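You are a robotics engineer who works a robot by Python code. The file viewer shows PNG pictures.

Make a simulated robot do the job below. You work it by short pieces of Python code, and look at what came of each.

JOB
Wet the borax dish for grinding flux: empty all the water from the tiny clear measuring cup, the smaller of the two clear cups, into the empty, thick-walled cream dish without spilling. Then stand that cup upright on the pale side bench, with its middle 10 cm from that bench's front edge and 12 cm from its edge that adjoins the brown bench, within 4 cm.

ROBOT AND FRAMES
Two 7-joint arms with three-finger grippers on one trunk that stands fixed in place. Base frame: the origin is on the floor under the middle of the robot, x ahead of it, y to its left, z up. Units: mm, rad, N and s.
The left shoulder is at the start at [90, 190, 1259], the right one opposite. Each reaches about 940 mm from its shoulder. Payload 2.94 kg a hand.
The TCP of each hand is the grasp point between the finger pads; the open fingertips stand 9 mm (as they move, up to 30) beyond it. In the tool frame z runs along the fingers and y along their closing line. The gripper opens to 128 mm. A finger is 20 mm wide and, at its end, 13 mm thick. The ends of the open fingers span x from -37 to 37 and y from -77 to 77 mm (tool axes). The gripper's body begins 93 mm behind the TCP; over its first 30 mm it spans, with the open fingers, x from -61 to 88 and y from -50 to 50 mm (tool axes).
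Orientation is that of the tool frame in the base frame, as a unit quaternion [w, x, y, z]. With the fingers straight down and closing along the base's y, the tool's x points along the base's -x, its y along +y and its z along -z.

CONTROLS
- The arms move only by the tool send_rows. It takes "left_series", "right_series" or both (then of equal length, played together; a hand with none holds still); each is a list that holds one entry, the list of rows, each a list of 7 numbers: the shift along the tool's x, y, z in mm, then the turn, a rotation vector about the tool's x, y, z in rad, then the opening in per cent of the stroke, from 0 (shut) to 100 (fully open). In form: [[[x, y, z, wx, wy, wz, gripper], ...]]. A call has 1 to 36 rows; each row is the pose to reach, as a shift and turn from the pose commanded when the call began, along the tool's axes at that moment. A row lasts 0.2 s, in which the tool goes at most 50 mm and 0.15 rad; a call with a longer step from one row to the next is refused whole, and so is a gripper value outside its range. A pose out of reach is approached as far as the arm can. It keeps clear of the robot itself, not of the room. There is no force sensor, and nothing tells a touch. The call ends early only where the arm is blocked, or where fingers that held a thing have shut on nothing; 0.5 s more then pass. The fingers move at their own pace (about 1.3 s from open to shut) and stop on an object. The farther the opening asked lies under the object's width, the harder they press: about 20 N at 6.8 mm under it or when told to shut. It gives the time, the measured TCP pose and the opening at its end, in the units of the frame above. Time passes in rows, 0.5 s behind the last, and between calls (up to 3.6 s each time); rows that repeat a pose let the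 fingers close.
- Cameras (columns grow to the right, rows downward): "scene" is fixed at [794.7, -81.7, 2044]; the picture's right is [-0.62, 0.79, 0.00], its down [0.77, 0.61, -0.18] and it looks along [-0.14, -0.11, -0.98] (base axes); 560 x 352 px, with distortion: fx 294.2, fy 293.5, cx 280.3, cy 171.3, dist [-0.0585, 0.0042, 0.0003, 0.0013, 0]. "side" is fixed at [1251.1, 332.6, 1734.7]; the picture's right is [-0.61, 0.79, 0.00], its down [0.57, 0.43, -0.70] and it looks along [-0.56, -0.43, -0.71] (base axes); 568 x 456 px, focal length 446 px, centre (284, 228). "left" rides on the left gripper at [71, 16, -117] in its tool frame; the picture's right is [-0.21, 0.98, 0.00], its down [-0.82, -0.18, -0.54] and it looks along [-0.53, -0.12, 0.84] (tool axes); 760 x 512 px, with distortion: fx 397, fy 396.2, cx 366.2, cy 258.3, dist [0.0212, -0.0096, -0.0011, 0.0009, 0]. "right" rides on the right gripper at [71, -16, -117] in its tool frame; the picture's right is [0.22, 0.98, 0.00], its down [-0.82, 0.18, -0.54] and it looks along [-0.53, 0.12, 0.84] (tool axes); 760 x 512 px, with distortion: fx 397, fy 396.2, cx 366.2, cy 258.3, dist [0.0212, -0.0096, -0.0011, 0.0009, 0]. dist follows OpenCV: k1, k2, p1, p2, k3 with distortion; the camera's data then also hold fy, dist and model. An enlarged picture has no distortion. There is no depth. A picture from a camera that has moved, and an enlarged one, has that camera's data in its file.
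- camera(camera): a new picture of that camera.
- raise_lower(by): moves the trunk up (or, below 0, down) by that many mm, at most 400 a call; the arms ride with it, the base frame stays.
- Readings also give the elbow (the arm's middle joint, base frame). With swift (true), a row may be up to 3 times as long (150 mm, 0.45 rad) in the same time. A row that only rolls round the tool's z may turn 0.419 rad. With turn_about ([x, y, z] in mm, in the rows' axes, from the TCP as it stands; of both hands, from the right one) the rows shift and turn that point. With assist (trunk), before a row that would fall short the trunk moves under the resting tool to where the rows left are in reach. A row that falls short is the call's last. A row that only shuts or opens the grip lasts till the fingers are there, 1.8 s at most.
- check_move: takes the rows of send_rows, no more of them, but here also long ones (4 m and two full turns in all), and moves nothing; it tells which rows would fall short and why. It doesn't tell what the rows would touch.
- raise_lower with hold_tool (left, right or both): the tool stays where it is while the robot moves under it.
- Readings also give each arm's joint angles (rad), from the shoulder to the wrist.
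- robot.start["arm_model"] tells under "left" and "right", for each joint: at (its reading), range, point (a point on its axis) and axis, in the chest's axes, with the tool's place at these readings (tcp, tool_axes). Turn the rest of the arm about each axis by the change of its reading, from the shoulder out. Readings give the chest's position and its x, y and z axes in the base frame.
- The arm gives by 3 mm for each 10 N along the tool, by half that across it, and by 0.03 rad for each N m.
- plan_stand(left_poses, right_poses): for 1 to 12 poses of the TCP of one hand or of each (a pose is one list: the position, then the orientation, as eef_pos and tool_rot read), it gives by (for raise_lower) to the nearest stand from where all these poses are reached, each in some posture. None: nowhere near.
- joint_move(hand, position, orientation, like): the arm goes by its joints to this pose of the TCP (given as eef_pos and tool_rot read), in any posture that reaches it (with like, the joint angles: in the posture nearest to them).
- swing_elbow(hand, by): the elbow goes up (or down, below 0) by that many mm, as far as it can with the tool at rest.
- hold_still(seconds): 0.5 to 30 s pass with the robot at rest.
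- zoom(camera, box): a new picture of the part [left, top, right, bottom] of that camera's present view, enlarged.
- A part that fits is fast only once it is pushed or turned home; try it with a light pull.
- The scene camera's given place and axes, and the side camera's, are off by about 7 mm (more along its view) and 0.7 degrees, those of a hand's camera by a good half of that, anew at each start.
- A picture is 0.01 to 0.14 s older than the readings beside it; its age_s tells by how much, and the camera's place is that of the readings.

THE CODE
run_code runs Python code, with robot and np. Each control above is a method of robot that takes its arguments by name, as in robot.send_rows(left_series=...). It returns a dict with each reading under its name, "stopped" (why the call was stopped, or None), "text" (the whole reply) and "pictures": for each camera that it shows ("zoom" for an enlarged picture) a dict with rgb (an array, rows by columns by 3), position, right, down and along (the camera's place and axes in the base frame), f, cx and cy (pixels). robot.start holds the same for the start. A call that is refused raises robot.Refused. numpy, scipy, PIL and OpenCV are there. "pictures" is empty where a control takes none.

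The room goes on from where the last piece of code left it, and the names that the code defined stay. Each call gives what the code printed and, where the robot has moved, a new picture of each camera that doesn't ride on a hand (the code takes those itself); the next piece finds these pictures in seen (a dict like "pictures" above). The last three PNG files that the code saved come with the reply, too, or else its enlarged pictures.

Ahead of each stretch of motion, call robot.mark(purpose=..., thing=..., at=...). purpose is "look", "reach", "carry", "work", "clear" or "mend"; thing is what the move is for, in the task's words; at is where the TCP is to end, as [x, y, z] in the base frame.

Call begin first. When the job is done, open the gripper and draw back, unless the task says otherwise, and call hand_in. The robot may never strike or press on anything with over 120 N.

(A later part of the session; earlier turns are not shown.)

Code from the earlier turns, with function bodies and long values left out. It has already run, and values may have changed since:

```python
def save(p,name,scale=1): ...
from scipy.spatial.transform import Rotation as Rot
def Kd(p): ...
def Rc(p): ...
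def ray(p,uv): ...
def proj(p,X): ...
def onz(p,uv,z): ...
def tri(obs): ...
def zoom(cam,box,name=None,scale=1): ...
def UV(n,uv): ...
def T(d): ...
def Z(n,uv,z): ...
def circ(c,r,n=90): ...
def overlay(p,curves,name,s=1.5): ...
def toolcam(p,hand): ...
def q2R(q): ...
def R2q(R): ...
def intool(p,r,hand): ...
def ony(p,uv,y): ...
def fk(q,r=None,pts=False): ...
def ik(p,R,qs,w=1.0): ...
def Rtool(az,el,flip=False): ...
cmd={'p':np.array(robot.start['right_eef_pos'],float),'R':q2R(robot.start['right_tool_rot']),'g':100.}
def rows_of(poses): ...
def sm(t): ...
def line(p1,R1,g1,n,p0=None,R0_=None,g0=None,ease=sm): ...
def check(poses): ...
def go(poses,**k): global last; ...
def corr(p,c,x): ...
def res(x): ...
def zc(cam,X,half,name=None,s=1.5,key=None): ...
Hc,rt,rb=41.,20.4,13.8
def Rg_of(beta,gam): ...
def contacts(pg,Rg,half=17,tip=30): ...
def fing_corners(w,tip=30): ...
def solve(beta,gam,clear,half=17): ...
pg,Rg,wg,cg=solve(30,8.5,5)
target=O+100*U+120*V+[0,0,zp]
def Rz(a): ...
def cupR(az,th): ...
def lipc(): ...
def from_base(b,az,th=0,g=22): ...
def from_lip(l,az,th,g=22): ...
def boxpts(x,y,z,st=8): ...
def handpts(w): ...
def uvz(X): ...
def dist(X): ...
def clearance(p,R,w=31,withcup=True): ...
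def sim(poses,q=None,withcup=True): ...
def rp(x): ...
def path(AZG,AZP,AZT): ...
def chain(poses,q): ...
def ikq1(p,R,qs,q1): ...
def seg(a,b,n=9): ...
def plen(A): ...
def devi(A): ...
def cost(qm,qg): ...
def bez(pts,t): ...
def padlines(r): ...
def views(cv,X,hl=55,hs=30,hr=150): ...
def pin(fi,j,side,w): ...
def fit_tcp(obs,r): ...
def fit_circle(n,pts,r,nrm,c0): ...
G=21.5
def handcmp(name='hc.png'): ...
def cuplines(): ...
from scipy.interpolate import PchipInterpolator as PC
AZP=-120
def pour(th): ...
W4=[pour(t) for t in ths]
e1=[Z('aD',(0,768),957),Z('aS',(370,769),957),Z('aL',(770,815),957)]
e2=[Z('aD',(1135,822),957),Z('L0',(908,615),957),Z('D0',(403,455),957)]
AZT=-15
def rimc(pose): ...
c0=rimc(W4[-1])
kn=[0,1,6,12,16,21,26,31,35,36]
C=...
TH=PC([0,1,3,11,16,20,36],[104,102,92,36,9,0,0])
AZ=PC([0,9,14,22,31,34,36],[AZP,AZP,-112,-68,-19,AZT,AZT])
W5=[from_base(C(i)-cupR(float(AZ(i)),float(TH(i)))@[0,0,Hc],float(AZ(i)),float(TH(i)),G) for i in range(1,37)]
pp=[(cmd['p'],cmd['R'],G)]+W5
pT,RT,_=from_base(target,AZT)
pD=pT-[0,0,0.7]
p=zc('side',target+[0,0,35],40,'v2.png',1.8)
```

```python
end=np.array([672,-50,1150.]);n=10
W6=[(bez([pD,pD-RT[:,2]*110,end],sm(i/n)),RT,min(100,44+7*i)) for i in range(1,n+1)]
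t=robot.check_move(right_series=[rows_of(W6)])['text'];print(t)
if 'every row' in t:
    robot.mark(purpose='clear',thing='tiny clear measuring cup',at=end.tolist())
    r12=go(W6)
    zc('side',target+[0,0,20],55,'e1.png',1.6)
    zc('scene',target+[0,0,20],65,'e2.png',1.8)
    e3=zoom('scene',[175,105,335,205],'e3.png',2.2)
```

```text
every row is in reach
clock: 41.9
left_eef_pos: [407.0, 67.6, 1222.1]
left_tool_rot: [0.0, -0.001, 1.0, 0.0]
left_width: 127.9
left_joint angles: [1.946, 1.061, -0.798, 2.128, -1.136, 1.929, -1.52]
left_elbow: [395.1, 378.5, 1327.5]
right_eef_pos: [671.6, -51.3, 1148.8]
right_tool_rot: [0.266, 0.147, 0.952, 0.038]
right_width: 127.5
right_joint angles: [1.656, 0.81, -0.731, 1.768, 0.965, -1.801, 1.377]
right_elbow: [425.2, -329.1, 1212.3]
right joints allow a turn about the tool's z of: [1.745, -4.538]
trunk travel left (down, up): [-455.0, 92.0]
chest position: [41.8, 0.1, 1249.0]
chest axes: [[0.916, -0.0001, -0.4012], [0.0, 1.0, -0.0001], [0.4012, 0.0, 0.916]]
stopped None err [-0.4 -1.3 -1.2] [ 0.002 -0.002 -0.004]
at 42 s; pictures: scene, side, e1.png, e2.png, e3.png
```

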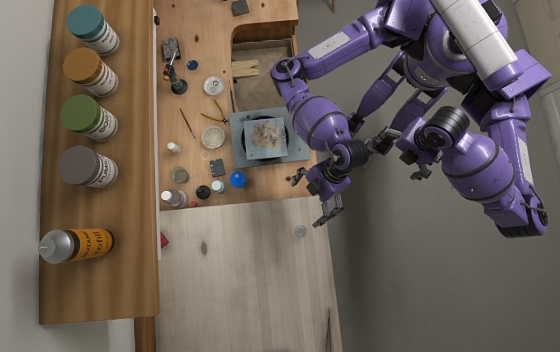

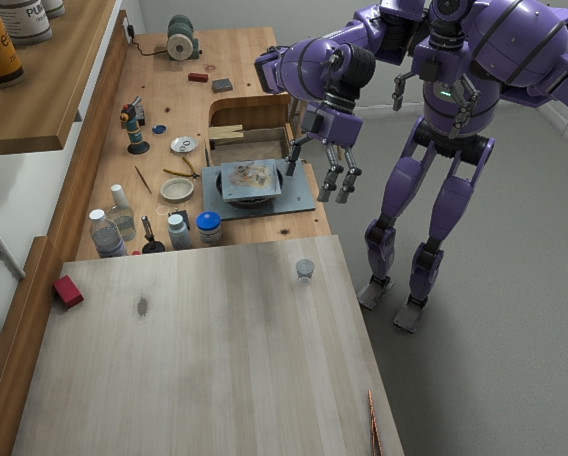

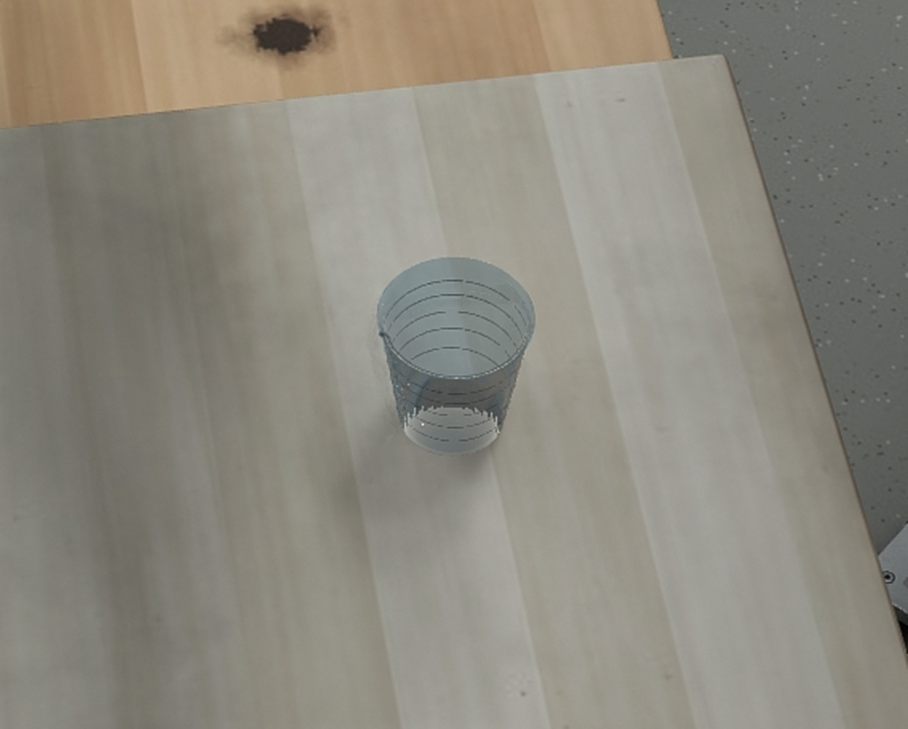

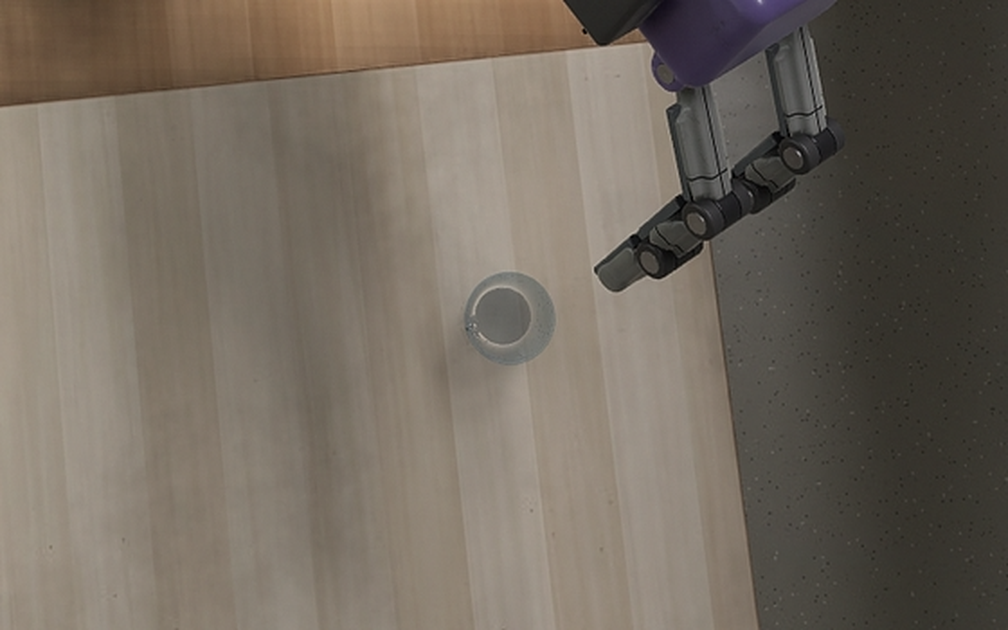

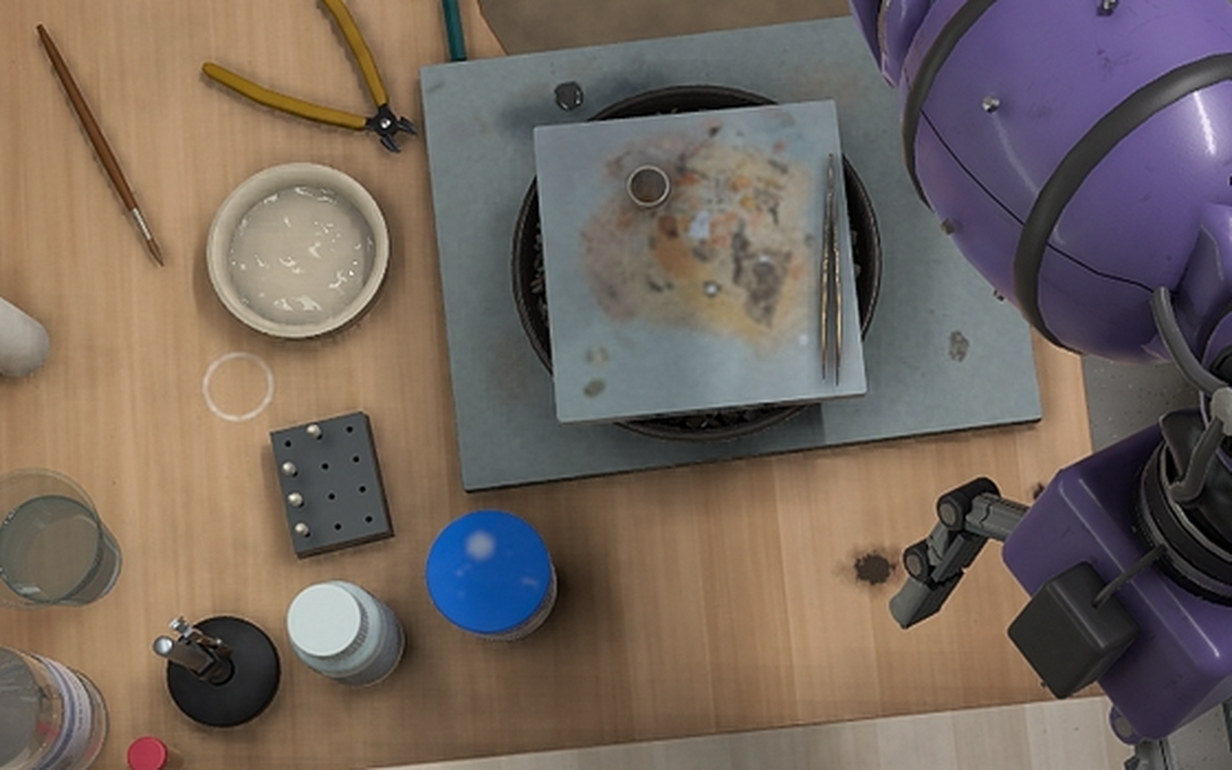

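```python
c,e=T({'e1':(456,317),'e2':(509,318)});print(c,e,uvz(np.array([c])))
print('front edge',uvz(np.array([Z('e2',(760,629),957),Z('e2',(712,250),957)])),'side edge',uvz(np.array([Z('e2',(0,106),957),Z('e2',(590,47),957)])))
z=zoom('side',[80,110,330,290],'e4.png',1.8)
```

```text
[ 753.858    1.014 1000.526] [0.3, 0.3] [[ 101.077  120.471 1000.526]]
front edge [[ -0.794 271.891 957.   ]
 [ -0.896 100.21  957.   ]] side edge [[327.161  -0.434 957.   ]
 [ 44.974  -0.527 957.   ]]
at 42 s; pictures: e4.png
```

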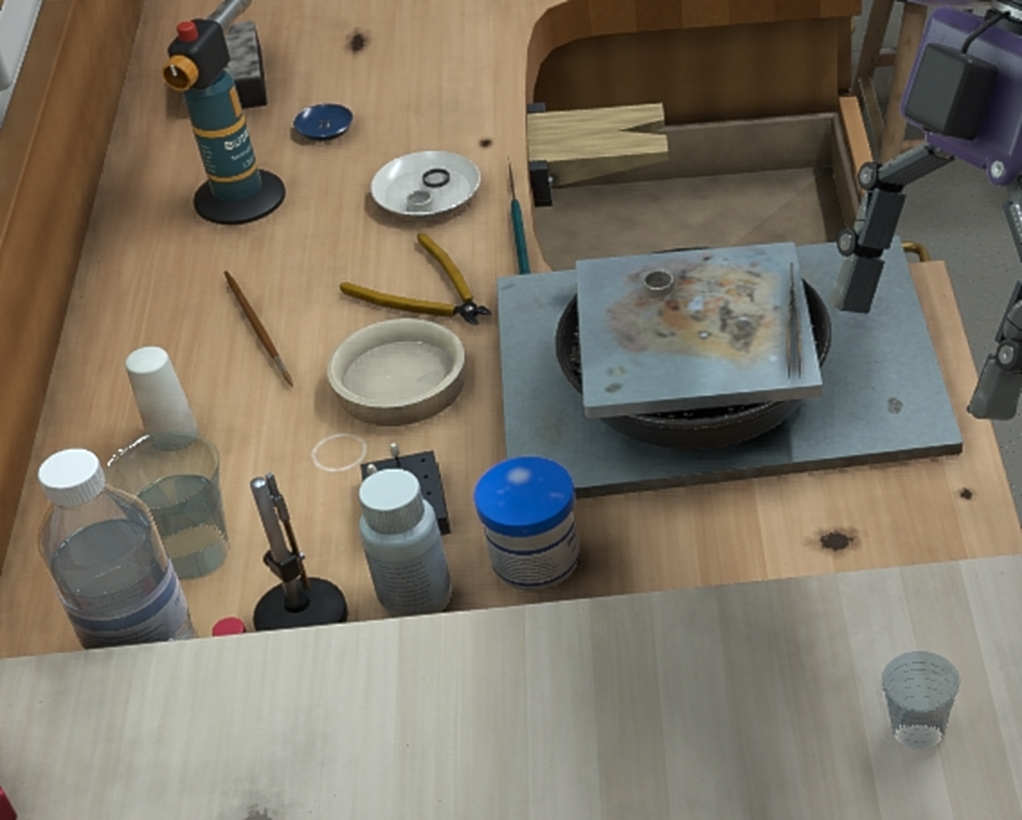

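Request:
hand_in()

```text
Handed in.
```

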